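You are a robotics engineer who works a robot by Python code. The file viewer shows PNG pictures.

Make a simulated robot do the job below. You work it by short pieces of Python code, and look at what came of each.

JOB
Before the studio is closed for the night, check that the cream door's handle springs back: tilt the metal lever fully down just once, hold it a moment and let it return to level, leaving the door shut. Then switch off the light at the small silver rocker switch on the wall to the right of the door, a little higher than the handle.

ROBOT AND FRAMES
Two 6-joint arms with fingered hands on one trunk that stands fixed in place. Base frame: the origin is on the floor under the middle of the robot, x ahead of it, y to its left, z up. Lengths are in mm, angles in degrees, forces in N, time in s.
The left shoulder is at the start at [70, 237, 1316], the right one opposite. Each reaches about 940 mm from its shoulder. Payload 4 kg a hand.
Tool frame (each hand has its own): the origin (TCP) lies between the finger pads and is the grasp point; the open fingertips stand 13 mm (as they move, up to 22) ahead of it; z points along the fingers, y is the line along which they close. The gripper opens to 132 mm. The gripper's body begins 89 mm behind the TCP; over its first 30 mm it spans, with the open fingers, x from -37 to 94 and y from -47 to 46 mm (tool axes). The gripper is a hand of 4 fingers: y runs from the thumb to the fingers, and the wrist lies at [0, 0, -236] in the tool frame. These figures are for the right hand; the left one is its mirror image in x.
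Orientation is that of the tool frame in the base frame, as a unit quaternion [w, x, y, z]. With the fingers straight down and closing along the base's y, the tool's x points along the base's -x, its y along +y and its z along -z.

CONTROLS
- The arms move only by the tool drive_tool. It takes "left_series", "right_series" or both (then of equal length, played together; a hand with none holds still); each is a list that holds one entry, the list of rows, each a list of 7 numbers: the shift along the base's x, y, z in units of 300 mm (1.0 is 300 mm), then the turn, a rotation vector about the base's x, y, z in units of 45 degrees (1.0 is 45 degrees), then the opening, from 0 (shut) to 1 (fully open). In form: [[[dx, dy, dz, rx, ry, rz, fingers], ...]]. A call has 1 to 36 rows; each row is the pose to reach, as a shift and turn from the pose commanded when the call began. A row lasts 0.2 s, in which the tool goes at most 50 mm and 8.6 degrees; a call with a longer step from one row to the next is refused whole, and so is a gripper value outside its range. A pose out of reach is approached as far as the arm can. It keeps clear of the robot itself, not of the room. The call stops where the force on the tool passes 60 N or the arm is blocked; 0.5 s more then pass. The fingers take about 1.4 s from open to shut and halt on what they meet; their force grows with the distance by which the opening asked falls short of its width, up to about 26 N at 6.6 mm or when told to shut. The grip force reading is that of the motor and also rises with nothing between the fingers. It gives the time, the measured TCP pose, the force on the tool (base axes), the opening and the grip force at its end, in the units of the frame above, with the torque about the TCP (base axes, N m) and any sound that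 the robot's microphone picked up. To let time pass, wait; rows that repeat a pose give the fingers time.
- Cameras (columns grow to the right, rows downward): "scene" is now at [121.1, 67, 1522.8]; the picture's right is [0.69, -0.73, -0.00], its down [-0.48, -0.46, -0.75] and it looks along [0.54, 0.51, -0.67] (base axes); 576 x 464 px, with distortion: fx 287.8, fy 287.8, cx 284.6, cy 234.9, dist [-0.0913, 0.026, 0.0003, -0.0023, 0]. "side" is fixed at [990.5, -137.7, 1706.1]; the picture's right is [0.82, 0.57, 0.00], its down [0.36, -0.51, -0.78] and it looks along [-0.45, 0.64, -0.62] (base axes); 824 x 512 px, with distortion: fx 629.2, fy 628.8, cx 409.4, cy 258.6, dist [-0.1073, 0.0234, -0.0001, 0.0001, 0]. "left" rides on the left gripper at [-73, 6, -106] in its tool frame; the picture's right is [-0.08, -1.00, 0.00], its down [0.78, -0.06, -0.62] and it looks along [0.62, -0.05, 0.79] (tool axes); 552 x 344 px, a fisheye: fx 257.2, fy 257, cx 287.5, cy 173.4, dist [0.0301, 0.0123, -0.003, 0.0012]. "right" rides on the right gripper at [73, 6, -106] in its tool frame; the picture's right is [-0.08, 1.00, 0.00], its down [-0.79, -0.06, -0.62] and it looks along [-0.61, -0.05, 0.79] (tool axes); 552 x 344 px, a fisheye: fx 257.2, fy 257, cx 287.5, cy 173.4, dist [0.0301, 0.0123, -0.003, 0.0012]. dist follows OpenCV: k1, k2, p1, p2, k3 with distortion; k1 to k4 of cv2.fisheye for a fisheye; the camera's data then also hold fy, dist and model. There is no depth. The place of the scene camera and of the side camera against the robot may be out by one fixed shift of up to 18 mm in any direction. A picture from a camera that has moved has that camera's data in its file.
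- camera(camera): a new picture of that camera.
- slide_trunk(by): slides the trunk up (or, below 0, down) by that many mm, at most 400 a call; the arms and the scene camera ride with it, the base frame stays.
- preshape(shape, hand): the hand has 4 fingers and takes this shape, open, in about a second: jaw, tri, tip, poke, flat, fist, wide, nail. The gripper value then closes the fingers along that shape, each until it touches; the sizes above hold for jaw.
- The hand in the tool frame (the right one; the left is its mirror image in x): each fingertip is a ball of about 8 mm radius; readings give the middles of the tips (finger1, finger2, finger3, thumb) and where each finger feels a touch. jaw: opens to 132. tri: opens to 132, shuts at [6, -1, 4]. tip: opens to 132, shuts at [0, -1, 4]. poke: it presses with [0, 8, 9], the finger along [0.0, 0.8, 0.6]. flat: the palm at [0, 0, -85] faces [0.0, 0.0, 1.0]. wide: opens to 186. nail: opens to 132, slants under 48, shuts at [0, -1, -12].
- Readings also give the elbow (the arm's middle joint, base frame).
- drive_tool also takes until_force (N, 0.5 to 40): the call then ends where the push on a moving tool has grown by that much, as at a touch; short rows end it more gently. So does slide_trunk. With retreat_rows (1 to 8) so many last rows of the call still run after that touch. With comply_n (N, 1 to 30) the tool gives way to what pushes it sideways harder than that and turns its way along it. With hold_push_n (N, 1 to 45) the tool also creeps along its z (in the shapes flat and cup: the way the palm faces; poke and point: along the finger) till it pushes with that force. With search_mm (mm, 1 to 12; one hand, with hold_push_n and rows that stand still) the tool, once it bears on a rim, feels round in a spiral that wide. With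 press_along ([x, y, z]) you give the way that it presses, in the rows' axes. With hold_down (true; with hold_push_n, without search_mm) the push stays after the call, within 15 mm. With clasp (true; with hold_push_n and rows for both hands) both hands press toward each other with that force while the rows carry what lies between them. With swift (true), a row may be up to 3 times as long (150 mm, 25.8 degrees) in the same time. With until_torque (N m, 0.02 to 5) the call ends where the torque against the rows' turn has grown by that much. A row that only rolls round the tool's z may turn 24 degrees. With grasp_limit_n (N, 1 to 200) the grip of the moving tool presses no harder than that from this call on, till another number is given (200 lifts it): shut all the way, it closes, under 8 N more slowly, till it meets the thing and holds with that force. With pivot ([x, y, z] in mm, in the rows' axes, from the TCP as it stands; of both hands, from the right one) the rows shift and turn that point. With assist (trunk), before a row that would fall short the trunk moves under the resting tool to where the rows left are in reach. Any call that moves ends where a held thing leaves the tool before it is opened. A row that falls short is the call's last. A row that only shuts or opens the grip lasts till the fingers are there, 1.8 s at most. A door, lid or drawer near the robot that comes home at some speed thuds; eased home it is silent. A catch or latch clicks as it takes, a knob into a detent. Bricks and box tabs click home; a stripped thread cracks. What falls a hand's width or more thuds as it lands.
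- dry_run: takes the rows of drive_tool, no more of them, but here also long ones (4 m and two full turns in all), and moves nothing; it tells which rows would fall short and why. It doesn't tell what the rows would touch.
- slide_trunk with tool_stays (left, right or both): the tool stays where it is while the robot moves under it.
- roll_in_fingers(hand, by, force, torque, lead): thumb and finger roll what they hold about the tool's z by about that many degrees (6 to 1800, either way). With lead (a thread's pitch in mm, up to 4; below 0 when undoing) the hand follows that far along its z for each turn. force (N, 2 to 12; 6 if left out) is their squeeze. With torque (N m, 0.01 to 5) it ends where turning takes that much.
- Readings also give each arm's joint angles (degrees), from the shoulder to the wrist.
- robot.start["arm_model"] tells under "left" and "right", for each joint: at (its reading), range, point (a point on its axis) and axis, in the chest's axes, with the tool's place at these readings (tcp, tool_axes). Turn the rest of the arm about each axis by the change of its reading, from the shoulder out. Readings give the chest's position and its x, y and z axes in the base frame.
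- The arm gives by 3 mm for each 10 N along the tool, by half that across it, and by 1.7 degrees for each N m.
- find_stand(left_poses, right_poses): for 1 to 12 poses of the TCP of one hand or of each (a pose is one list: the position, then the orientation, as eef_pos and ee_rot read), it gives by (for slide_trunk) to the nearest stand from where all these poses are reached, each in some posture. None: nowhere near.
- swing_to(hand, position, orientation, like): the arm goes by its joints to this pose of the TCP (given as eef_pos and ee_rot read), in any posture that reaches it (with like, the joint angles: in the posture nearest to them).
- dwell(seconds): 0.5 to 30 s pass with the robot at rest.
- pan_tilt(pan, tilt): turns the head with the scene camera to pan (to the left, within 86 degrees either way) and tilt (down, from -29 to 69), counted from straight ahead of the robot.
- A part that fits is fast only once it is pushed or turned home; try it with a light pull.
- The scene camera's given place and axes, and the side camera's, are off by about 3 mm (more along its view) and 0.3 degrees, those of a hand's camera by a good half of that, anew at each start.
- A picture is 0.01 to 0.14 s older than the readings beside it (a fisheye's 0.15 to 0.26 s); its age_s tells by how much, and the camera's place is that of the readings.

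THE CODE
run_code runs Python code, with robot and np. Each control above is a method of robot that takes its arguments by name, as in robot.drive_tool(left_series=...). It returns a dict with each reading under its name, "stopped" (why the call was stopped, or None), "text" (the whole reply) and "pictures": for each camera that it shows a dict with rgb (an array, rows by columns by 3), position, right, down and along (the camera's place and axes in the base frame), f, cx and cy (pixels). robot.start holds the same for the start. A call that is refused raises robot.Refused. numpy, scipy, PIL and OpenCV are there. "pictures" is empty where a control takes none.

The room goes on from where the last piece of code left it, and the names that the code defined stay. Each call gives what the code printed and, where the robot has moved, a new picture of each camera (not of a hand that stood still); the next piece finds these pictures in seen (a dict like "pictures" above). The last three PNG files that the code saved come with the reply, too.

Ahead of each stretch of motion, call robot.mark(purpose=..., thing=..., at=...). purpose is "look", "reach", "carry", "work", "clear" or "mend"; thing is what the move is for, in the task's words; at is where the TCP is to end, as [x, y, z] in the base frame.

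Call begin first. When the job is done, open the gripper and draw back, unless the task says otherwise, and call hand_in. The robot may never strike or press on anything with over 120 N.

Request:
begin()

```text
The code runs in /workdir/runs/start0.
clock: 0.0
left_eef_pos: [375.8, 401.1, 1246.6]
left_ee_rot: [0.0, 0.0, 1.0, 0.0]
left_contact_force: [0.3, -0.3, -0.2]
left_wrist_torque: [-0.03, -0.02, -0.03]
left_width: 132.0
left_finger_force: 0.1
left_shape: jaw
left_fingertips: [[-22.9, 74.1, 5.0], [0.1, 74.9, 4.6], [23.4, 74.1, 4.4], [0.3, -75.8, 3.4]]
left_joint angles: [11.5, 121.9, 0.0, 124.0, -57.0, 82.8, -61.5]
left_elbow: [63.2, 542.4, 1510.4]
right_eef_pos: [665.2, 41.9, 1330.2]
right_ee_rot: [-0.001, 0.001, 1.0, 0.0]
right_contact_force: [-0.2, 0.0, 0.5]
right_wrist_torque: [0.0, 0.0, 0.0]
right_width: 131.8
right_finger_force: 0.0
right_shape: jaw
right_fingertips: [[22.7, 74.2, 4.6], [0.2, 74.2, 4.8], [-22.9, 74.6, 5.2], [0.5, -74.9, 3.3]]
right_joint angles: [108.3, -23.4, 0.0, 8.5, 7.9, -115.2, -64.3]
right_elbow: [372.7, -95.0, 1450.0]
trunk travel left (down, up): [-799.0, 141.0]
chest position: [1.2, -0.5, 1316.6]
chest axes: [[1.0, 0.0, -0.0003], [0.0, 1.0, -0.0002], [0.0003, 0.0002, 1.0]]
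head pan, tilt: [43.4, 41.8]
at 0 s; pictures: scene, right, left, side
```

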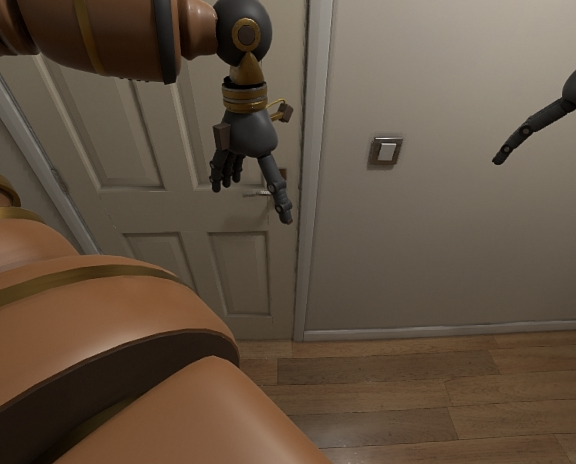

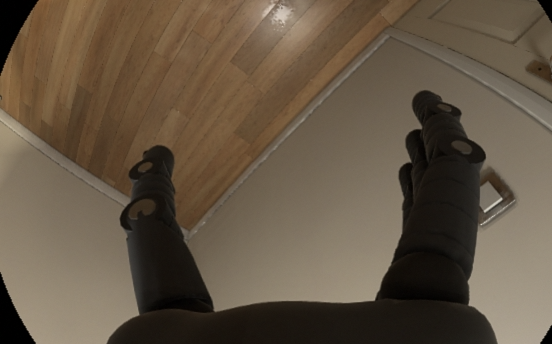

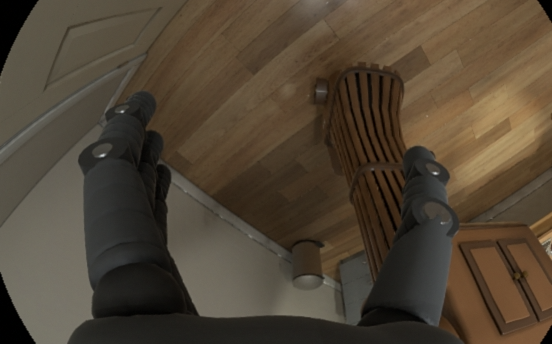

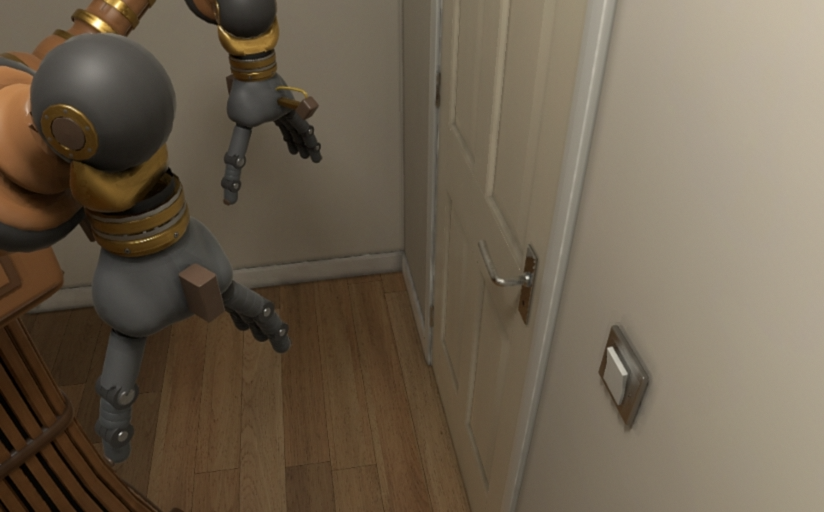

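```python
import cv2, json
from PIL import Image
s=robot.start
for k,v in s.items():
    if k not in('pictures','text'): print(k, v)
for k,p in s['pictures'].items():
    print(k,{a:(b if a!='rgb' else b.shape) for a,b in p.items()})
def crop(p,box,scale,name):
    im=Image.fromarray(p['rgb']).crop(box); im=im.resize((im.width*scale,im.height*scale),Image.BICUBIC); im.save(name)
crop(s['pictures']['scene'],(220,110,420,240),5,'a.png')
crop(s['pictures']['side'],(460,220,680,450),4,'b.png')
```

```text
stopped None
clock 0.0
left_eef_pos [375.8, 401.1, 1246.6]
left_ee_rot [0.0, 0.0, 1.0, 0.0]
left_contact_force [0.3, -0.3, -0.2]
left_wrist_torque [-0.03, -0.02, -0.03]
left_width 132.0
left_finger_force 0.1
left_shape jaw
left_fingertips [[-22.9, 74.1, 5.0], [0.1, 74.9, 4.6], [23.4, 74.1, 4.4], [0.3, -75.8, 3.4]]
left_joint angles [11.5, 121.9, 0.0, 124.0, -57.0, 82.8, -61.5]
left_elbow [63.2, 542.4, 1510.4]
right_eef_pos [665.2, 41.9, 1330.2]
right_ee_rot [-0.001, 0.001, 1.0, 0.0]
right_contact_force [-0.2, 0.0, 0.5]
right_wrist_torque [0.0, 0.0, 0.0]
right_width 131.8
right_finger_force 0.0
right_shape jaw
right_fingertips [[22.7, 74.2, 4.6], [0.2, 74.2, 4.8], [-22.9, 74.6, 5.2], [0.5, -74.9, 3.3]]
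right_joint angles [108.3, -23.4, 0.0, 8.5, 7.9, -115.2, -64.3]
right_elbow [372.7, -95.0, 1450.0]
trunk travel left (down, up) [-799.0, 141.0]
chest position [1.2, -0.5, 1316.6]
chest axes [[1.0, 0.0, -0.0003], [0.0, 1.0, -0.0002], [0.0003, 0.0002, 1.0]]
head pan, tilt [43.4, 41.8]
arm_model {'left': {'at': [11.45, 121.92, 0.0, 123.96, -56.96, 82.83, -61.48], 'range': [[-66.0, 170.0], [-23.0, 147.0], [0.0, 0.0], [2.0, 144.0], [-164.0, 164.0], [-115.0, 115.0], [-172.0, 172.0]], 'point': [[69.6, 163.6, 0.3], [69.6, 236.5, 0.3], [58.3, 327.8, 56.0], [62.6, 540.7, 192.3], [172.2, 510.9, 195.6], [374.7, 400.7, 166.7], [374.7, 400.8, 111.7]], 'axis': [[0.0, -1.0, -0.0002], [0.98, 0.0, 0.1988], [0.0, 0.0, 0.0], [0.1688, 0.5289, -0.8317], [-0.8716, 0.4741, 0.1246], [0.4778, 0.8785, 0.0001], [-0.0002, 0.0, 1.0]], 'slides': [False, False, False, False, False, False, False], 'tcp': [374.7, 400.8, -69.7], 'tool_axes': [[-1.0, 0.0003, -0.0002], [0.0003, 1.0, 0.0], [0.0002, 0.0, -1.0]]}, 'right': {'at': [108.3, -23.41, 0.0, 8.49, 7.92, -115.16, -64.27], 'range': [[-66.0, 170.0], [-23.0, 147.0], [0.0, 0.0], [2.0, 144.0], [-164.0, 164.0], [-115.0, 115.0], [-172.0, 172.0]], 'point': [[69.6, -164.0, 0.3], [69.6, -236.9, 0.2], [163.3, -194.2, 31.3], [372.0, -94.6, 133.3], [474.9, -49.8, 151.8], [664.2, 41.5, 250.7], [664.2, 41.5, 195.7]], 'axis': [[0.0, -1.0, -0.0002], [0.3143, 0.0001, -0.9493], [0.0, 0.0, 0.0], [0.3771, -0.9177, 0.1247], [0.8152, 0.3928, 0.4256], [0.4341, -0.9009, 0.0], [0.0003, 0.0002, -1.0]], 'slides': [False, False, False, False, False, False, False], 'tcp': [664.3, 41.5, 14.3], 'tool_axes': [[-1.0, 0.0001, -0.0003], [0.0001, 1.0, 0.0002], [0.0003, 0.0002, -1.0]]}}
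scene {'position': array([ 121.1,   67. , 1522.8]), 'right': array([ 6.869e-01, -7.267e-01, -1.000e-04]), 'down': array([-0.4847, -0.4581, -0.7452]), 'along': array([ 0.5415,  0.5119, -0.6669]), 'f': 287.8, 'cx': 284.6, 'cy': 234.9, 'fy': 287.8, 'dist': array([-0.0913,  0.026 ,  0.0003, -0.0023,  0.    ]), 'model': 'radial', 'age_s': 0.088, 'rgb': (464, 576, 3)}
right {'position': array([ 590.8,   48.5, 1437.2]), 'right': array([7.80e-02, 9.97e-01, 2.00e-04]), 'down': array([ 0.7861, -0.0615,  0.615 ]), 'along': array([ 0.6132, -0.0479, -0.7885]), 'f': 257.2, 'cx': 287.5, 'cy': 173.4, 'fy': 257.0, 'dist': array([ 0.0301,  0.0123, -0.003 ,  0.0012]), 'model': 'fisheye', 'age_s': 0.241, 'rgb': (344, 552, 3)}
left {'position': array([ 448.1,  405.7, 1351.2]), 'right': array([ 0.0775, -0.997 , -0.0013]), 'down': array([-0.7851, -0.0618,  0.6162]), 'along': array([-0.6144, -0.0467, -0.7876]), 'f': 257.2, 'cx': 287.5, 'cy': 173.4, 'fy': 257.0, 'dist': array([ 0.0301,  0.0123, -0.003 ,  0.0012]), 'model': 'fisheye', 'age_s': 0.176, 'rgb': (344, 552, 3)}
side {'position': array([ 990.5, -137.7, 1706.1]), 'right': array([0.8209, 0.571 , 0.    ]), 'down': array([ 0.3569, -0.5131, -0.7807]), 'along': array([-0.4458,  0.6409, -0.625 ]), 'f': 629.2, 'cx': 409.4, 'cy': 258.6, 'fy': 628.8, 'dist': array([-1.073e-01,  2.340e-02, -1.000e-04,  1.000e-04,  0.000e+00]), 'model': 'radial', 'age_s': 0.088, 'rgb': (512, 824, 3)}
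at 0 s; pictures: a.png, b.png
```

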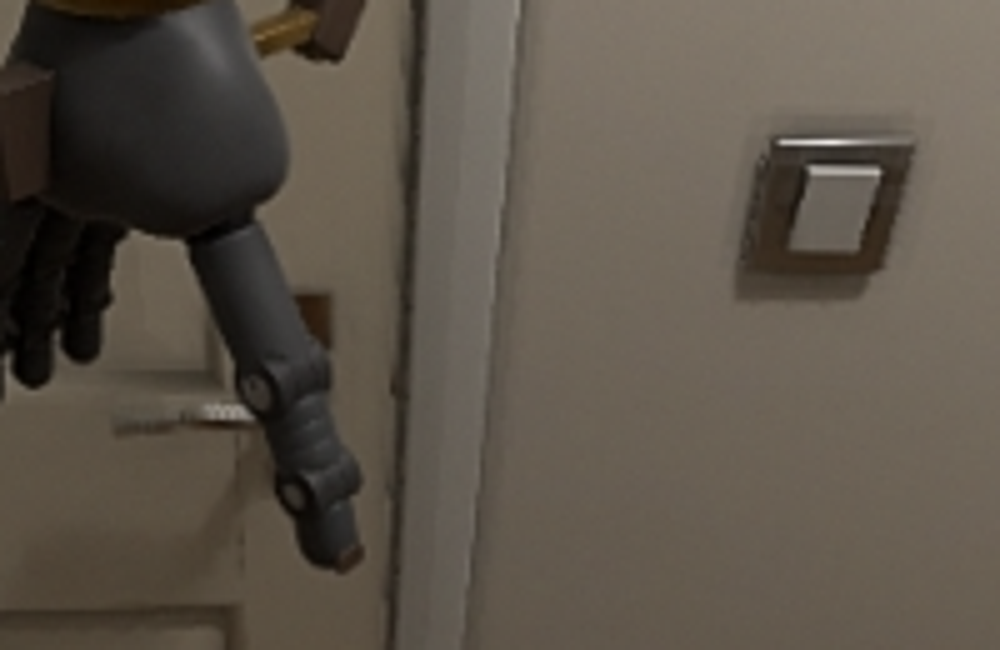

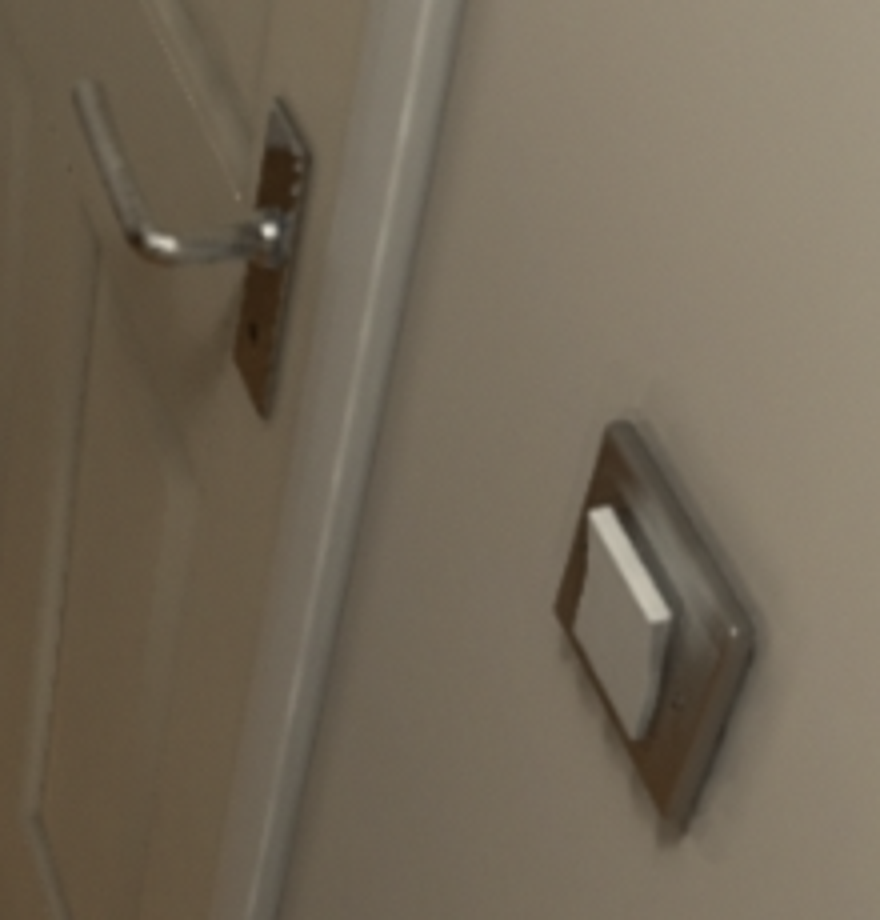

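```python
P0=s['pictures']
def KD(p): return np.array([[p['f'],0,p['cx']],[0,p['fy'],p['cy']],[0,0,1.]]), np.array(p['dist'],float)
def Rm(p): return np.array([p['right'],p['down'],p['along']])
def ray(p,uv):
    K,D=KD(p); a=np.array([[uv]],float)
    if p['model']=='fisheye': n=cv2.fisheye.undistortPoints(a,K,D)[0,0]
    else: n=cv2.undistortPointsIter(a,K,D,None,None,(3,100,1e-9))[0,0]
    d=Rm(p).T@np.array([n[0],n[1],1]); return np.array(p['position']),d/np.linalg.norm(d)
def proj(p,X):
    K,D=KD(p); X=np.atleast_2d(np.array(X,float)); c=(X-p['position'])@Rm(p).T
    if p['model']=='fisheye':
        r=np.hypot(c[:,0],c[:,1]); th=np.arctan2(r,c[:,2]); td=th*(1+D[0]*th**2+D[1]*th**4+D[2]*th**6+D[3]*th**8)
        return np.c_[K[0,0]*td*c[:,0]/r+K[0,2],K[1,1]*td*c[:,1]/r+K[1,2]]
    return cv2.projectPoints(c,np.zeros(3),np.zeros(3),K,D)[0][:,0]
def tri(obs):
    A=np.zeros((3,3));b=np.zeros(3); rs=[ray(p,uv) for p,uv in obs]
    for o,d in rs:
        M=np.eye(3)-np.outer(d,d);A+=M;b+=M@o
    X=np.linalg.solve(A,b)
    return X,[round(float(np.linalg.norm(np.cross(X-o,d))),1) for o,d in rs]
def onplane(p,uv,X0,n):
    o,d=ray(p,uv); return o+d*((np.array(X0)-o)@n)/(d@n)
sc,sd,rc=P0['scene'],P0['side'],P0['right']
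A=lambda x,y:(220+(x+.5)/5-.5,110+(y+.5)/5-.5)
B=lambda x,y:(460+(x+.5)/4-.5,220+(y+.5)/4-.5)
np.set_printoptions(precision=1,suppress=True)
for n,a,b in [('rock TL',A(808,177),B(590,514)),('rock TR',A(879,177),B(652,622)),('rock BR',A(858,251),B(636,738)),('rock BL',A(791,250),B(574,628)),
 ('plate TL',A(775,143),B(610,428)),('plate TR',A(913,145),B(738,634)),('plate BR',A(882,273),B(672,832)),('plate BL',A(745,271),B(555,610)),
 ('lever tip',A(115,425),B(84,88)),('hplate TR',A(331,295),B(305,155))]:
    print(n,*tri([(sc,a),(sd,b)]))
for uv in [(304,341),(576,331),(440,336)]:
    print('floor scene',onplane(sc,uv,[0,0,0],np.array([0,0,1.])))
for uv in [(402,270),(429,366),(250,289),(50,310)]:
    print('floor side',onplane(sd,uv,[0,0,0],np.array([0,0,1.])))
crop(rc,(452,30,552,250),4,'c.png')
crop(sd,(470,230,560,330),9,'b.png')
crop(sd,(590,315,660,440),8,'a.png')
```

```text
rock TL [ 893.6  406.6 1167.9] [1.3, 1.3]
rock TR [ 923.8  376.1 1168.6] [1.5, 1.5]
rock BR [ 929.4  379.8 1117. ] [1.5, 1.5]
rock BL [ 898.2  409.2 1117.9] [1.2, 1.2]
plate TL [ 888.3  428.7 1183.1] [0.7, 0.7]
plate TR [ 947.1  369.8 1184. ] [2.0, 2.0]
plate BR [ 949.1  368.5 1098.8] [1.5, 1.5]
plate BL [ 887.2  431.1 1099. ] [0.8, 0.8]
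lever tip [ 578.2  680.4 1018.5] [0.7, 0.7]
hplate TR [ 710.   618.9 1080.1] [0.8, 0.8]
floor scene [777.9 535.9   0. ]
floor scene [1948.  -675.8    0. ]
floor scene [1338.8  -36.9    0. ]
floor side [-208.  1530.3    0. ]
floor side [ 183.3 1145.8    0. ]
floor side [-650.9 1072.2    0. ]
floor side [-1235.3   502.1     0. ]
at 0 s; pictures: c.png, b.png, a.png
```

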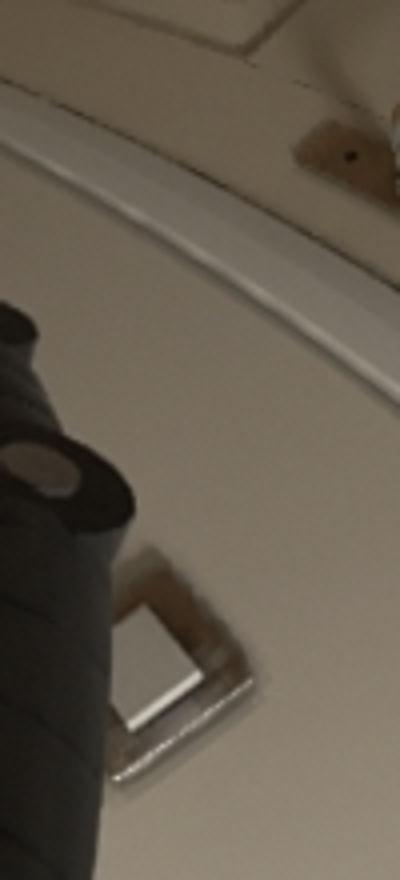

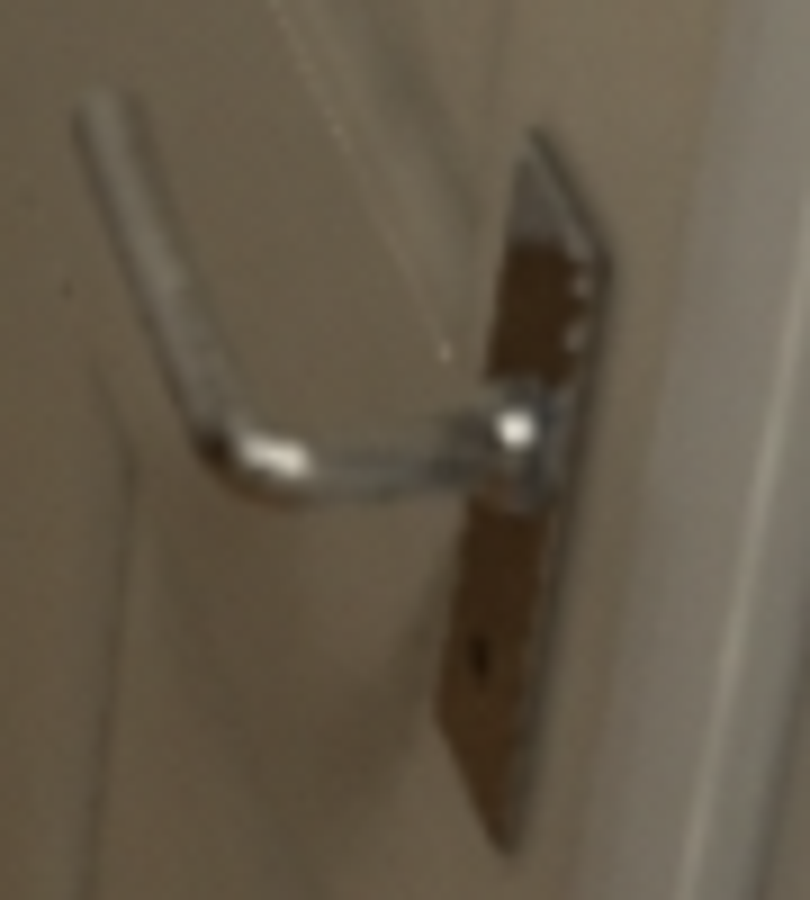

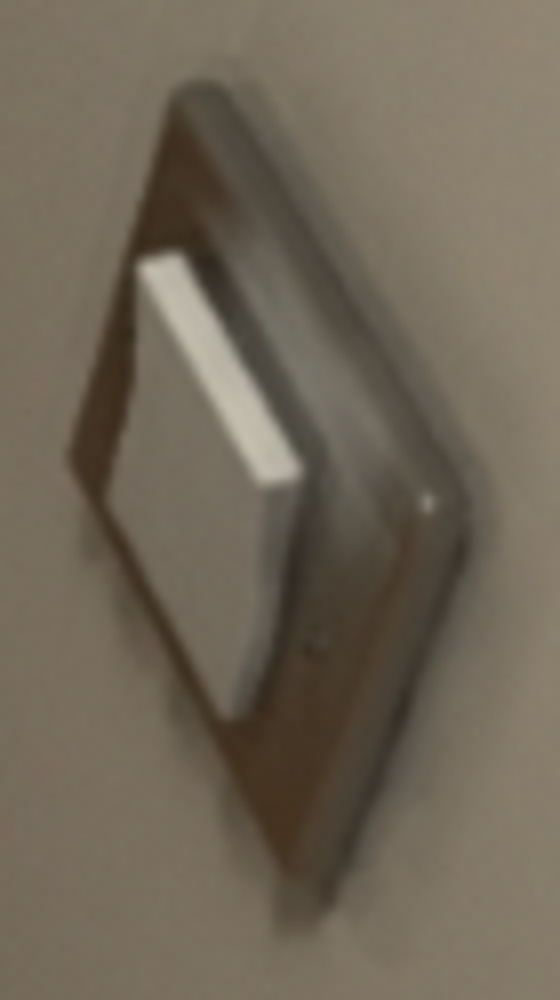

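```python
from scipy.spatial.transform import Rotation as Rot
def q2R(q): return Rot.from_quat([q[1],q[2],q[3],q[0]]).as_matrix()
def R2q(R):
    q=Rot.from_matrix(R).as_quat(); return [q[3],q[0],q[1],q[2]]
def tips(r,h): return np.array(r[h+'_eef_pos'])+np.array(r[h+'_fingertips'])@q2R(r[h+'_ee_rot']).T
def overlay(p,pts,box,scale,name=None,rad=None,gain=1.0):
    im=Image.fromarray(np.clip(p['rgb']*gain,0,255).astype(np.uint8)).crop(box); im=np.array(im.resize((im.width*scale,im.height*scale),Image.BICUBIC))
    if len(pts):
      for X,uv in zip(pts,proj(p,pts)):
        c=(int(round((uv[0]-box[0]+.5)*scale-.5)),int(round((uv[1]-box[1]+.5)*scale-.5)))
        cv2.circle(im,c,2,(255,0,0),-1)
        if rad: cv2.circle(im,c,int(rad*p['f']/((X-p['position'])@p['along'])*scale),(0,255,0),1)
    if name: Image.fromarray(im).save(name)
    return im
T=np.vstack([tips(s,'left'),tips(s,'right')])
print(T); print(proj(sc,T)); print(proj(sd,T))
a=overlay(sc,T,(200,150,310,240),6,rad=8,gain=1.6); b=overlay(sc,T,(470,100,560,190),6,rad=8,gain=1.6)
Image.fromarray(np.hstack([a,b])).save('a.png')
a=overlay(sd,T,(200,110,340,220),5,rad=8,gain=1.6); b=overlay(sd,T,(70,380,170,490),5,rad=8,gain=1.6); c=overlay(sd,T,(220,270,310,380),5,rad=8,gain=1.6)
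Image.fromarray(np.hstack([a,b,c])).save('b.png')
SW=np.array([[893.6,406.6,1167.9],[923.8,376.1,1168.6],[929.4,379.8,1117.],[898.2,409.2,1117.9],[888.3,428.7,1183.1],[947.1,369.8,1184.],[949.1,368.5,1098.8],[887.2,431.1,1099.]])
overlay(rc,SW,(462,150,532,240),10,'c.png',gain=1.5)
```

```text
[[ 398.7  475.2 1241.6]
 [ 375.7  476.  1242. ]
 [ 352.4  475.2 1242.2]
 [ 375.5  325.3 1243.2]
 [ 642.6  116.1 1325.6]
 [ 665.1  116.1 1325.4]
 [ 688.2  116.5 1325. ]
 [ 664.5  -33.  1326.9]]
[[229.1 176.3]
 [219.1 180.6]
 [209.1 185.6]
 [276.4 213.9]
 [484.9 155. ]
 [488.4 150.9]
 [491.5 146.9]
 [598.4 184.5]]
[[319.6 150.9]
 [308.7 146.3]
 [297.1 142.4]
 [235.2 189.3]
 [251.3 306.5]
 [269.4 316.8]
 [289.1 327.8]
 [127.1 429.7]]
at 0 s; pictures: a.png, b.png, c.png
```

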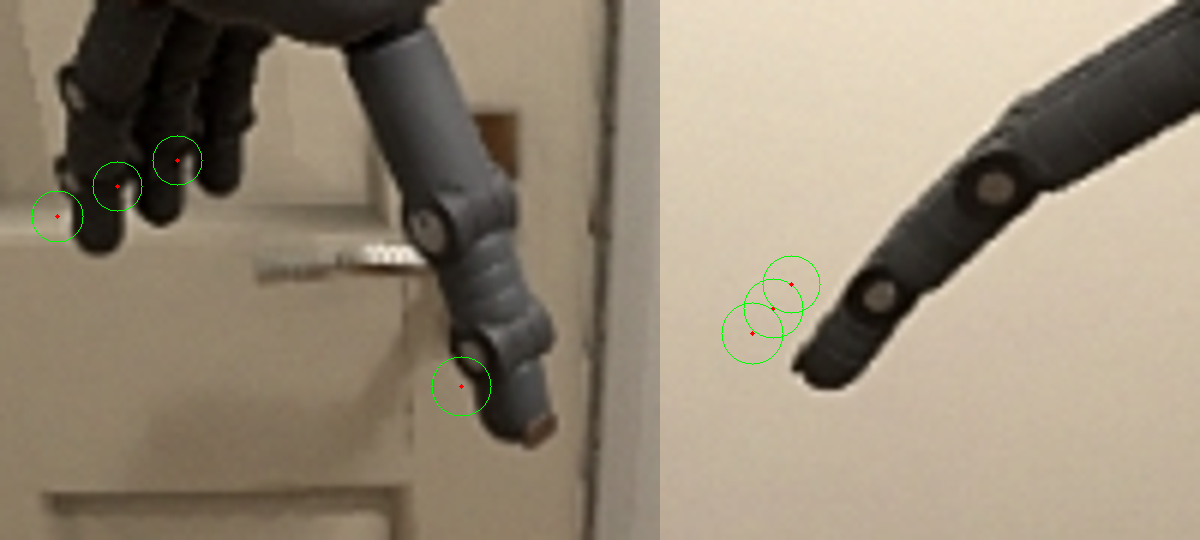

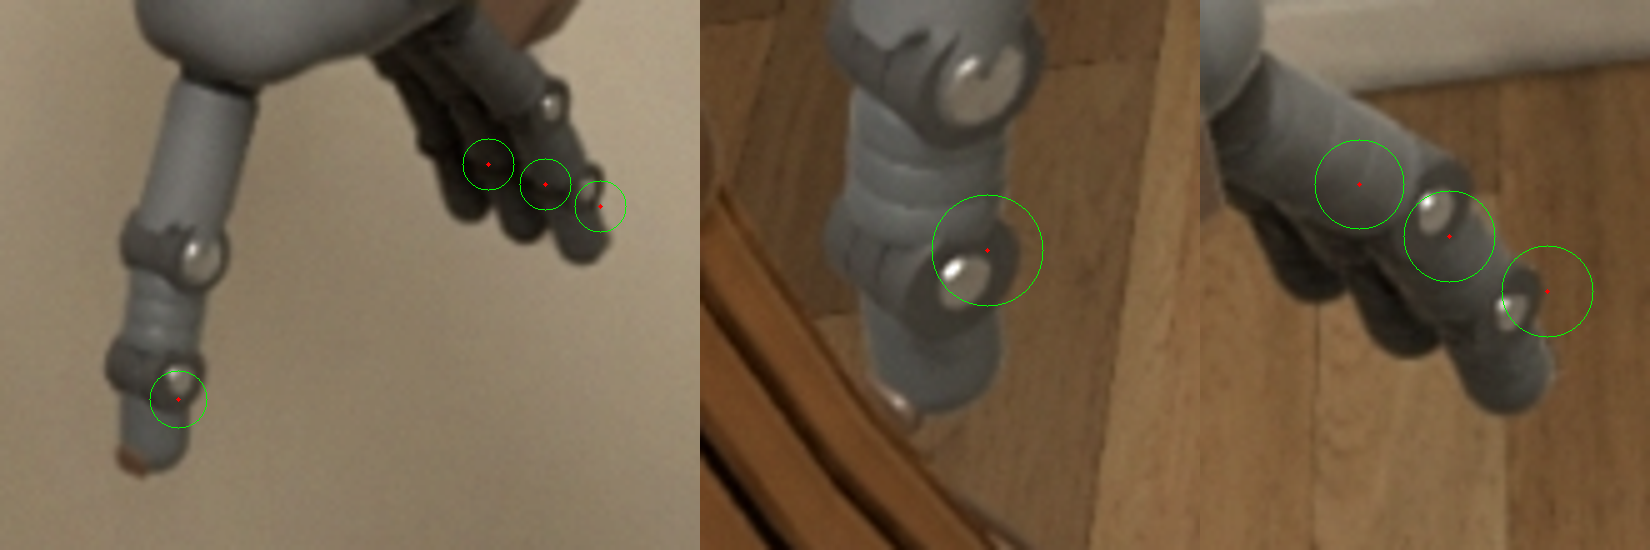

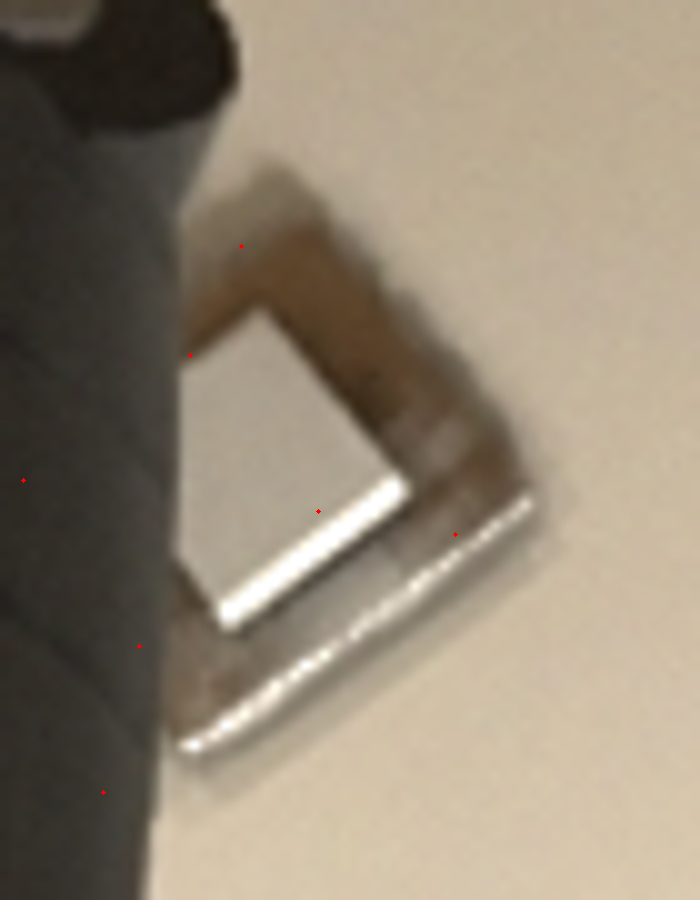

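```python
from scipy.optimize import least_squares
def cc(box,scale): return lambda x,y:(box[0]+(x+.5)/scale-.5,box[1]+(y+.5)/scale-.5)
c1=cc((200,150),6);c2=cc((470,100),6);c3=cc((200,110),5);c4=cc((70,380),5);c5=cc((220,270),5)
osc=[(2,c1(98,230)),(1,c1(159,201)),(0,c1(217,174)),(3,c1(511,413)),(4,c2(168,360))]
osd=[(2,c3(468,196)),(1,c3(524,217)),(0,c3(580,238)),(3,c3(156,442)),(7,c4(235,350)),(6,c5(305,368)),(5,c5(208,312)),(4,c5(115,259))]
def sh(p,d): q=dict(p); q['position']=p['position']+d; return q
def res(d,which=(0,1)):
    r=[]
    if 0 in which: r+=[proj(sh(sc,d),T[i])[0]-uv for i,uv in osc]
    if 1 in which: r+=[proj(sh(sd,d),T[i])[0]-uv for i,uv in osd]
    return np.ravel(r)
for w in [(0,),(1,),(0,1)]:
    o=least_squares(res,np.zeros(3),args=(w,),diff_step=None,x_scale=1); print(w,o.x,o.fun)
D=o.x
SC,SD=sh(sc,D),sh(sd,D)
overlay(rc,SW+D,(462,150,532,240),10,'c.png',gain=1.5)
n=np.array([0.718,0.696,0]);n/=np.linalg.norm(n);u=np.array([n[1],-n[0],0]);up=np.array([0,0,1.])
W=np.array([u,n,up])
print((SW+D)@W.T)
tip=np.array([578.2,680.4,1018.5])+D; print('tip',tip,W@tip)
hp=np.array([710,618.9,1080.1])+D; print(W@hp)
c6=cc((470,230),9)
for nm,uv in [('tip',c6(103,110)),('mid',c6(160,290)),('bend',c6(215,425)),('neck1',c6(330,472)),('neck2',c6(440,460)),('base',c6(530,448))]:
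    print(nm,W@onplane(SD,uv,tip,up))
for nm,uv in [('TL',c6(530,130)),('TR',c6(598,265)),('BR',c6(505,858)),('BL',c6(435,715)),('key',c6(480,665)),('base',c6(530,448))]:
    print(nm,W@onplane(SD,uv,hp,n))
cr=cc((452,30),4)
print('key',W@tri([(SD,c6(480,665)),(rc,cr(350,156))])[0],tri([(SD,c6(480,665)),(rc,cr(350,156))])[1])
```

```text
(0,) [-1.4 18.4 -0.7] [-0.3  0.8 -0.3  0.5  0.   0.5  0.7 -0.3 -0.3 -1.3]
(1,) [-4.2 14.7  4. ] [-0.4  0.4  0.   0.3 -0.1  0.8 -1.  -0.4 -0.9 -0.3  0.8  0.1  0.3 -0.1
  0.8 -0.3]
(0, 1) [-5.2 15.5  2.7] [ 0.8  0.9  0.6  0.7  0.8  0.8  1.1 -0.5 -2.6 -0.8 -0.3  0.   0.1 -0.1
 -0.   0.4 -1.1 -0.8 -1.5 -0.   0.8  0.   0.3 -0.2  0.7 -0.4]
[[ 315.3  931.6 1170.6]
 [ 358.2  932.1 1171.3]
 [ 359.4  938.7 1119.7]
 [ 316.6  936.8 1120.6]
 [ 295.7  943.2 1185.8]
 [ 378.9  944.4 1186.7]
 [ 381.3  945.  1101.5]
 [ 293.2  944.1 1101.7]]
tip [ 573.   695.9 1021.2] [-100.8  895.7 1021.2]
[  35.1  947.6 1082.8]
tip [-101.3  896.9 1021.2]
mid [ -43.5  893.4 1021.2]
bend [  -2.6  893.3 1021.2]
neck1 [  14.   910.9 1021.2]
neck2 [  14.1  932.2 1021.2]
base [  13.5  950.  1021.2]
TL [  -3.2  947.6 1083.8]
TR [  36.4  947.6 1083.5]
BR [ 38.1 947.6 937.9]
BL [ -7.  947.6 933.9]
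key [ 11.5 947.6 964.4]
base [  19.1  947.6 1026.2]
key [ 11.5 947.5 962.1] [1.8, 1.8]
at 0 s; pictures: c.png
```

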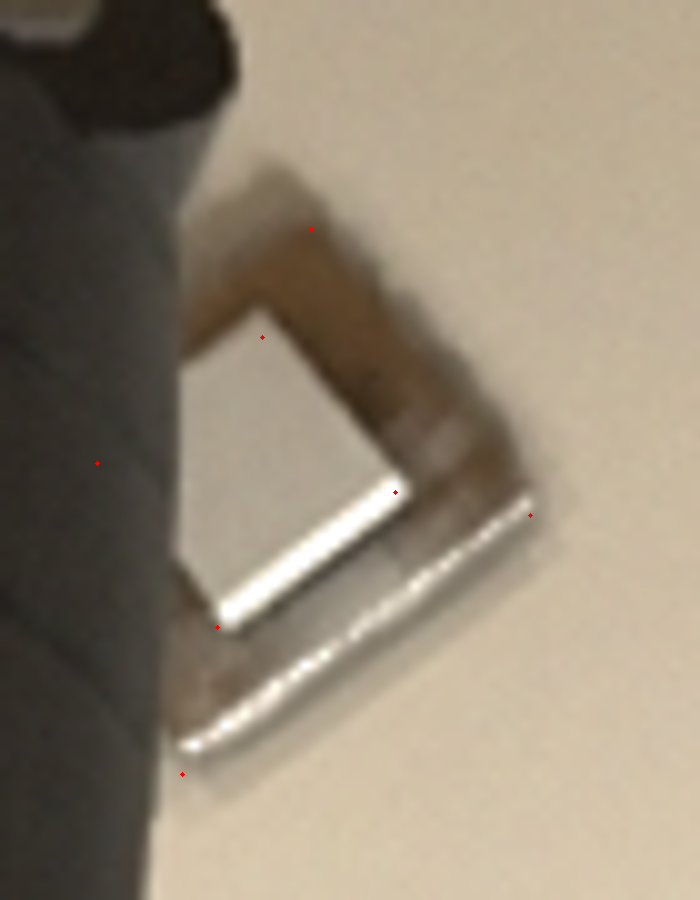

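```python
def P(uu,nn,zz): return W.T@np.array([uu,nn,zz],float)
cmd={'p':np.array(s['left_eef_pos']),'R':q2R(s['left_ee_rot']),'g':1.0}
def row(p,R,g,c=None):
    c=c or cmd
    return list(map(float,np.r_[(p-c['p'])/300,Rot.from_matrix(R@c['R'].T).as_rotvec(degrees=True)/45,g]))
def ease(t): return 0.5-0.5*np.cos(np.pi*t)
def seg(p0,R0,g0,p1,R1,g1,N,via=None):
    rv=Rot.from_matrix(R1@R0.T).as_rotvec(); out=[]
    for i in range(1,N+1):
        t=ease(i/N)
        p=p0+(p1-p0)*t if via is None else (1-t)**2*p0+2*t*(1-t)*via+t*t*p1
        out.append((p,Rot.from_rotvec(rv*t).as_matrix()@R0,g0+(g1-g0)*t))
    return out
RH=np.array([-u,up,n]).T; print(np.linalg.det(RH))
G=50/132
pre=P(-65,815,1018)
path1=seg(cmd['p'],cmd['R'],1.0,pre,RH,G,20,via=P(-55,700,1040))
piv=P(14,895,1021)
def arc(p,R,th):
    Q=Rot.from_rotvec(-n*np.radians(th)).as_matrix(); return piv+Q@(p-piv),Q@R
p0=P(-65,898,1003)
test=path1+[(P(-65,898,1018),RH,G),(p0,RH,G)]+[(*arc(p0,RH,th),G) for th in range(8,64,8)]
r=robot.dry_run(left_series=[[row(*x) for x in test]]); print(r['text'])
AM=s['arm_model']['left']
def fk(q,chest=np.array(s['chest position'])):
    R=np.eye(3);t=np.zeros(3);pts=[]
    for i in range(7):
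        pt=np.array(AM['point'][i]); pts.append(R@pt+t+chest)
        ax=np.array(AM['axis'][i])
        if np.linalg.norm(ax)<.5: continue
        Q=Rot.from_rotvec(ax/np.linalg.norm(ax)*np.radians(q[i]-AM['at'][i])).as_matrix()
        t=t+R@(pt-Q@pt);R=R@Q
    return R@np.array(AM['tcp'])+t+chest,R@np.array(AM['tool_axes']).T,np.array(pts)
def ik(p,R,q0):
    def f(x):
        q=np.r_[x[:2],0,x[2:]];a,b,_=fk(q); return np.r_[a-p,Rot.from_matrix(b@R.T).as_rotvec()*300]
    o=least_squares(f,np.r_[q0[:2],q0[3:]],method='lm'); return np.r_[o.x[:2],0,o.x[2:]],np.linalg.norm(o.fun)
q=np.array(AM['at'])
for p,R,g in test:
    q,e=ik(p,R,q); print(p,q,round(e,1),fk(q)[2][3])
```

```text
1.0
left hand would fall short: row 14, 15, 16, 17, 18, 19, 20, 21, 22, 23, 24, 25, 26, 27, 28, 29 (row 14: joint 4 at its end (1 is at the shoulder); short by 15.0 mm and 6.0 degrees; another posture of the arm reaches the last pose; with assist the robot looks for a place from which the rows are in reach)
left fingertips at the last pose, as now bent (base frame): [[603.0, 674.0, 1006.0], [594.0, 683.0, 987.0], [585.0, 693.0, 968.0], [680.0, 593.0, 903.0]]
[ 376.9  402.6 1244.1] [ 11.4 121.3   0.  124.2 -58.1  83.  -61.2] 0.0 [  64.7  542.2 1505.6]
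[ 380.1  407.2 1236.6] [ 10.8 120.5   0.  124.9 -60.9  82.7 -60.8] 0.0 [  67.5  544.8 1501.6]
[ 385.4  414.7 1224.6] [  9.7 119.2   0.  126.  -65.4  82.3 -60. ] 0.0 [  72.1  548.8 1494.6]
[ 392.6  424.7 1208.8] [  8.1 117.4   0.  127.5 -71.8  82.  -58.9] 0.0 [  78.4  554.3 1484.4]
[ 401.5  437.1 1190. ] [  5.9 115.    0.  129.1 -79.9  81.9 -57.5] 0.0 [  86.2  560.8 1470.9]
[ 411.7  451.2 1169.3] [  2.9 112.3   0.  130.9 -89.6  82.3 -56. ] 0.0 [  95.1  567.6 1454.4]
[ 423.2  466.8 1147.6] [  -1.2  109.7    0.   132.4 -100.6   82.7  -54.4] 0.0 [ 104.5  573.5 1437. ]
[ 435.4  483.3 1125.9] [  -6.7  108.     0.   133.5 -112.4   82.5  -52.7] 0.0 [ 114.7  576.9 1423.4]
[ 448.2  500.2 1105.2] [ -13.8  108.4    0.   133.8 -124.3   81.1  -49.7] 0.0 [ 128.1  576.2 1419.1]
[ 461.1  517.1 1086.1] [ -22.4  111.     0.   133.1 -136.    79.1  -44.6] 0.0 [ 148.7  570.6 1423.9]
[ 473.9  533.5 1069.4] [ -31.6  115.1    0.   131.4 -146.9   78.1  -37.7] 0.0 [ 176.9  560.7 1430. ]
[ 486.2  549.1 1055.2] [ -40.5  119.4    0.   128.7 -156.5   78.9  -30.6] 0.0 [ 208.9  548.1 1430.7]
[ 497.7  563.4 1043.8] [ -48.6  123.4    0.   125.2 -164.    81.2  -24.5] 0.0 [ 239.4  535.2 1424.2]
[ 508.2  576.3 1034.9] [ -55.6  126.7    0.   121.3 -169.6   84.2  -19.8] 0.0 [ 265.2  523.3 1412.4]
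[ 517.5  587.6 1028.4] [ -61.4  129.3    0.   117.3 -173.7   87.1  -16.5] 0.0 [ 285.1  513.3 1398.2]
[ 525.4  596.9 1023.9] [ -66.1  131.2    0.   113.5 -176.5   89.7  -14.2] 0.0 [ 299.5  505.6 1384. ]
[ 531.7  604.3 1020.9] [ -69.7  132.6    0.   110.2 -178.4   91.7  -12.8] 0.0 [ 309.2  499.8 1371.7]
[ 536.2  609.6 1019.2] [ -72.3  133.5    0.   107.6 -179.7   93.1  -11.9] 0.0 [ 315.4  496.  1362.3]
[ 539.   612.9 1018.3] [ -73.8  134.     0.   106.  -180.4   94.   -11.4] 0.0 [ 318.7  493.7 1356.4]
[ 539.9  613.9 1018. ] [ -74.3  134.2    0.   105.4 -180.6   94.2  -11.2] 0.0 [ 319.8  493.  1354.4]
[ 599.5  671.7 1018. ] [ -76.9  136.1    0.    89.8 -179.    80.4   -9.2] 0.0 [ 329.4  484.5 1345.1]
[ 599.5  671.7 1003. ] [ -80.1  137.8    0.    87.6 -177.6   80.5   -7.1] 0.0 [ 337.9  476.6 1332. ]
[601.8 669.3 992.2] [ -82.4  139.5    0.    85.9 -176.1   80.4    2.4] 0.0 [ 345.3  468.6 1322. ]
[605.1 665.9 981.9] [ -84.6  141.3    0.    84.1 -174.4   80.2   11.7] 0.0 [ 352.3  460.  1312.1]
[609.4 661.5 972.4] [ -86.6  143.1    0.    82.3 -172.6   80.    20.7] 0.0 [ 358.9  451.1 1302.6]
[614.5 656.2 963.9] [ -88.5  144.9    0.    80.6 -170.8   79.6   29.4] 0.0 [ 364.9  441.9 1293.7]
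[620.5 650.1 956.4] [ -90.   146.7    0.    79.  -169.    79.1   37.9] 0.0 [ 370.4  432.8 1285.7]
[627.  643.3 950.2] [ -91.3  148.4    0.    77.4 -167.2   78.6   46.1] 0.0 [ 375.3  423.8 1278.7]
[634.2 636.  945.4] [ -92.4  150.     0.    76.  -165.5   78.1   54.2] 0.0 [ 379.8  415.  1273. ]
at 0 s; pictures: scene, side
```

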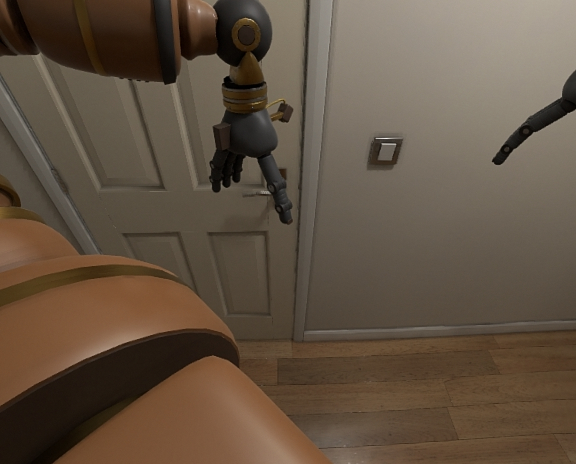

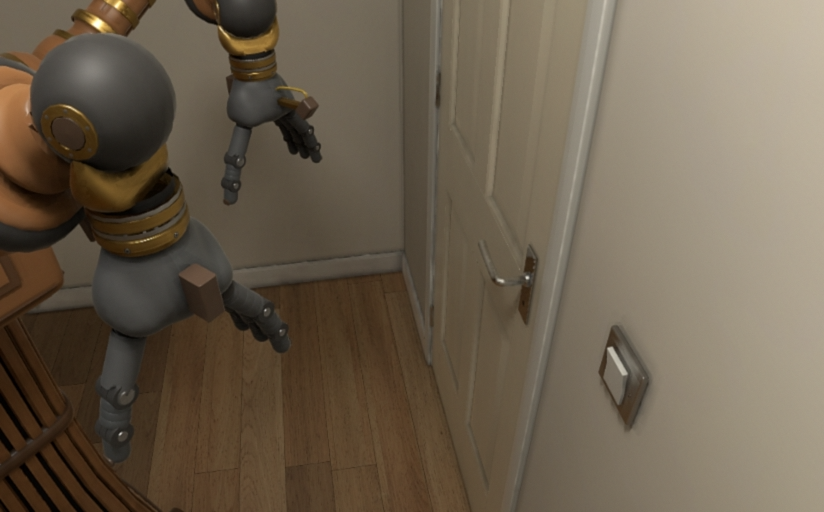

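```python
rng=np.array(AM['range']); C0=np.array(s['chest position'])
def ikd(p,R,q0,dz): return ik(p-np.array([0,0,dz]),R,q0)
def margin(q):
    m=np.minimum(q-rng[:,0],rng[:,1]-q); m[2]=999; return m.min()
def allsol(p,R,dz):
    rs=np.random.RandomState(0);S=[]
    for k in range(40):
        q0=rs.uniform(rng[:,0],rng[:,1]+1e-9); q,e=ikd(p,R,q0,dz); q=(q+180)%360-180
        if e<1 and margin(q)>-5 and not any(np.abs(q-x).max()<2 for x in S): S.append(q)
    return S
for dz in (0,-150,-250,-350):
    print('dz',dz)
    for nm,(p,R) in [('lever0',(p0,RH)),('lever50',arc(p0,RH,50))]:
        for q in allsol(p,R,dz): print('  ',nm,q,round(margin(q)),fk(q)[2][3]+[0,0,dz])
```

```text
dz 0
   lever0 [ -2.3  42.2   0.   87.6 -52.1 -42.7  96. ] 56 [  91.4  476.7 1050.2]
   lever0 [ -2.3  42.2   0.   87.6 127.8  42.6 -84. ] 36 [  91.5  476.6 1050.2]
   lever50 [  4.6  31.2   0.   77.  112.9  37.9 -29.5] 51 [ 126.9  421.5 1013.8]
   lever50 [  4.6  31.2   0.   77.1 -67.  -37.9 150.5] 21 [ 126.8  421.6 1013.8]
dz -150
   lever0 [ -4.2  63.1   0.  104.4 154.5  56.9 -92.9] 10 [  90.3  555.6 1002.8]
   lever0 [ -4.2  63.1   0.  104.4 -25.5 -56.9  87.2] 40 [  90.2  555.7 1003.1]
   lever0 [-44.9 116.9   0.  104.4  -8.2 -73.6 142.7] 21 [ 207.4  555.7 1259.6]
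   lever50 [  3.6  44.9   0.   98.1 143.3  50.5 -52.1] 21 [117.9 489.  915.4]
   lever50 [  3.6  44.9   0.   98.1 -36.7 -50.5 127.9] 44 [117.8 489.1 915.5]
   lever50 [ -62.2  135.1    0.    98.1    2.6  -78.5 -149.8] 4 [ 310.   489.  1257.7]
dz -250
   lever0 [ -5.5  83.8   0.  109.7  -9.2 -63.8  93.4] 34 [  98.3  592.3 1025.4]
   lever0 [-14.8  96.2   0.  109.7  -6.7 -65.6 107.6] 34 [ 110.9  592.3 1096.5]
   lever50 [ -41.7  125.2    0.   105.9    0.7  -73.5 -167.8] 4 [ 231.6  528.8 1200.5]
   lever50 [  7.9  54.7   0.  105.9 158.   59.1 -59.7] 6 [130.2 528.7 866.3]
   lever50 [  7.9  54.8   0.  105.9 -21.9 -59.2 120.4] 38 [130.1 528.9 866.5]
dz -350
   lever50 [ 17.7  60.7   0.  109.1  -9.5 -65.6 111.1] 35 [153.9 548.6 809.4]
   lever50 [-23.  119.3   0.  109.1   6.  -67.6 174. ] -2 [ 168.2  548.5 1116.2]
at 0 s; pictures: none, as the robot has not moved
```

```python
q0=np.array(AM['at'])
preS=P(-65,740,1030)
for qe in allsol(preS,RH,0):
    print('goal',qe,round(margin(qe)))
    for t in np.linspace(0,1,11):
        p,R,pts=fk(q0+(qe-q0)*t)
        print('   ',W@p,'z',np.round(W@R[:,2]*100),'y',np.round(W@R[:,1]*100),'elbow',pts[3])
sw=P(337,933,1160)
def Rpy(pitch,yaw,roll=0):
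    return Rot.from_rotvec(up*np.radians(yaw)).as_matrix()@Rot.from_rotvec(-u*np.radians(pitch)).as_matrix()@Rot.from_rotvec(n*np.radians(roll)).as_matrix()@RH
for pitch,yaw,roll in [(0,0,0),(20,0,0),(30,-20,0),(40,-25,0),(53,-30,0),(0,-30,-90),(0,-53,-90)]:
    R=Rpy(pitch,yaw,roll); print(pitch,yaw,roll,'finger',np.round(W@R@[0,.8,.6]*100))
    for q in allsol(sw-R@[0,8,9],R,0): print('    ',q,round(margin(q)),fk(q)[2][3],fk(q)[2][5])
```

```text
goal [-25.7  46.7   0.  118.8 128.9  64.7 -84.8] 25
    [ -25.8  548.5 1246.9] z [   0.    0. -100.] y [-72.  70.   0.] elbow [  63.8  540.2 1508.9]
    [  14.8  470.8 1231.2] z [ 17. -42. -89.] y [-67.  61. -41.] elbow [  81.9  562.4 1467.9]
    [  48.9  410.8 1257.2] z [ 32. -74. -60.] y [-58.  35. -74.] elbow [  94.7  579.  1422.9]
    [  72.2  385.7 1310.2] z [ 43. -89. -18.] y [-44.  -3. -90.] elbow [ 101.8  589.7 1375.3]
    [  82.   403.4 1368.6] z [ 48. -83.  28.] y [-28. -44. -85.] elbow [ 102.7  594.2 1326.4]
    [  77.2  460.9 1409.7] z [ 48. -58.  66.] y [-12. -78. -61.] elbow [  97.4  592.7 1277.7]
    [  58.8  544.9 1415. ] z [ 42. -20.  89.] y [  2. -97. -22.] elbow [  86.1  584.9 1230.5]
    [  29.8  635.1 1374.3] z [32. 24. 92.] y [ 11. -97.  22.] elbow [  69.2  571.2 1186.1]
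    [  -4.9  709.1 1288.1] z [20. 64. 74.] y [ 14. -77.  62.] elbow [  47.2  551.6 1145.8]
    [ -38.8  747.8 1167.2] z [ 8. 91. 41.] y [ 10. -42.  90.] elbow [  21.3  526.7 1110.7]
    [ -65.  740. 1030.] z [  0. 100.   0.] y [ -0.   0. 100.] elbow [  -7.7  496.7 1081.7]
goal [-25.8  46.7   0.  118.8 -51.1 -64.8  95.3] 25
    [ -25.8  548.5 1246.9] z [   0.    0. -100.] y [-72.  70.   0.] elbow [  63.8  540.2 1508.9]
    [  43.8  553.3 1217. ] z [ 30.  -7. -95.] y [-84.  46. -29.] elbow [  81.9  562.4 1467.9]
    [ 106.1  559.1 1204.6] z [ 56. -11. -82.] y [-81.  12. -57.] elbow [  94.7  579.  1422.9]
    [ 155.1  572.3 1205.1] z [ 78. -10. -62.] y [-62. -27. -74.] elbow [ 101.8  589.7 1375.4]
    [ 185.8  596.7 1211.4] z [ 92.  -1. -39.] y [-31. -64. -70.] elbow [ 102.7  594.2 1326.5]
    [ 194.9  632.  1215.2] z [ 98.  14. -17.] y [  5. -89. -46.] elbow [  97.4  592.7 1277.8]
    [ 180.9  674.  1208.8] z [94. 35.  1.] y [ 35. -93.  -7.] elbow [  86.1  584.9 1230.6]
    [ 144.1  715.2 1186.8] z [80. 58. 12.] y [ 51. -78.  36.] elbow [  69.1  571.2 1186.2]
    [  87.4  745.9 1147.5] z [59. 79. 15.] y [ 49. -50.  72.] elbow [  47.2  551.7 1146. ]
    [  15.4  756.7 1093.2] z [31. 94. 10.] y [ 29. -20.  94.] elbow [  21.2  526.8 1110.9]
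    [ -65.  740. 1030.] z [  0. 100.   0.] y [  0.   0. 100.] elbow [  -7.8  496.8 1081.9]
0 0 0 finger [ 0. 60. 80.]
     [ 56.    0.    0.   40.9 -82.9 -44.5  80.2] 23 [ 385.4  236.3 1142.3] [ 728.2  236.6 1152.1]
     [ 56.    0.    0.   40.8  97.   44.5 -99.8] 23 [ 385.5  236.3 1142.4] [ 728.3  236.5 1151.9]
20 0 0 finger [ 0. 84. 55.]
     [ 61.2   0.8   0.   44.8 -50.9 -55.9  53. ] 24 [ 400.   241.2 1171.9] [ 736.9  245.1 1236.4]
     [  61.2    0.8    0.    44.8  129.1   55.9 -127. ] 24 [ 400.1  241.2 1172. ] [ 737.   244.9 1236.4]
30 -20 0 finger [31. 86. 39.]
     [  57.8    8.4    0.    57.9  165.6   58.9 -159.8] -2 [ 387.5  288.5 1154.4] [ 706.9  318.9 1275.8]
     [ 57.8   8.4   0.   58.  -14.4 -58.9  20.2] 31 [ 387.4  288.5 1154.3] [ 706.8  319.  1275.7]
40 -25 0 finger [41. 88. 23.]
     [ 64.6  10.4   0.   50.4  -5.  -66.2  11.7] 33 [ 402.7  300.6 1193.9] [ 721.9  344.2 1311.6]
53 -30 0 finger [50. 87.  0.]
     [ 81.1  11.3   0.   23.7  -0.4 -68.    3.6] 22 [ 422.9  306.1 1293.4] [ 755.   369.9 1351.1]
0 -30 -90 finger [-39.  92.   0.]
     [ 43.5  11.2   0.   64.1 161.4  20.1 -64.3] 3 [ 335.8  305.5 1083.7] [ 668.4  339.7 1160.1]
     [ 43.5  11.2   0.   64.1 -18.6 -20.1 115.7] 34 [ 335.8  305.5 1083.6] [ 668.4  339.9 1160. ]
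0 -53 -90 finger [ -0. 100.   0.]
     [  45.2   20.8    0.    57.9 -109.5   24.7 -142.9] 29 [ 330.7  363.5 1103.2] [ 660.8  437.4 1160.1]
     [ 45.2  20.8   0.   57.9  70.5 -24.7  37.1] 44 [ 330.7  363.5 1103.2] [ 660.8  437.4 1159.9]
at 0 s; pictures: none, as the robot has not moved
```

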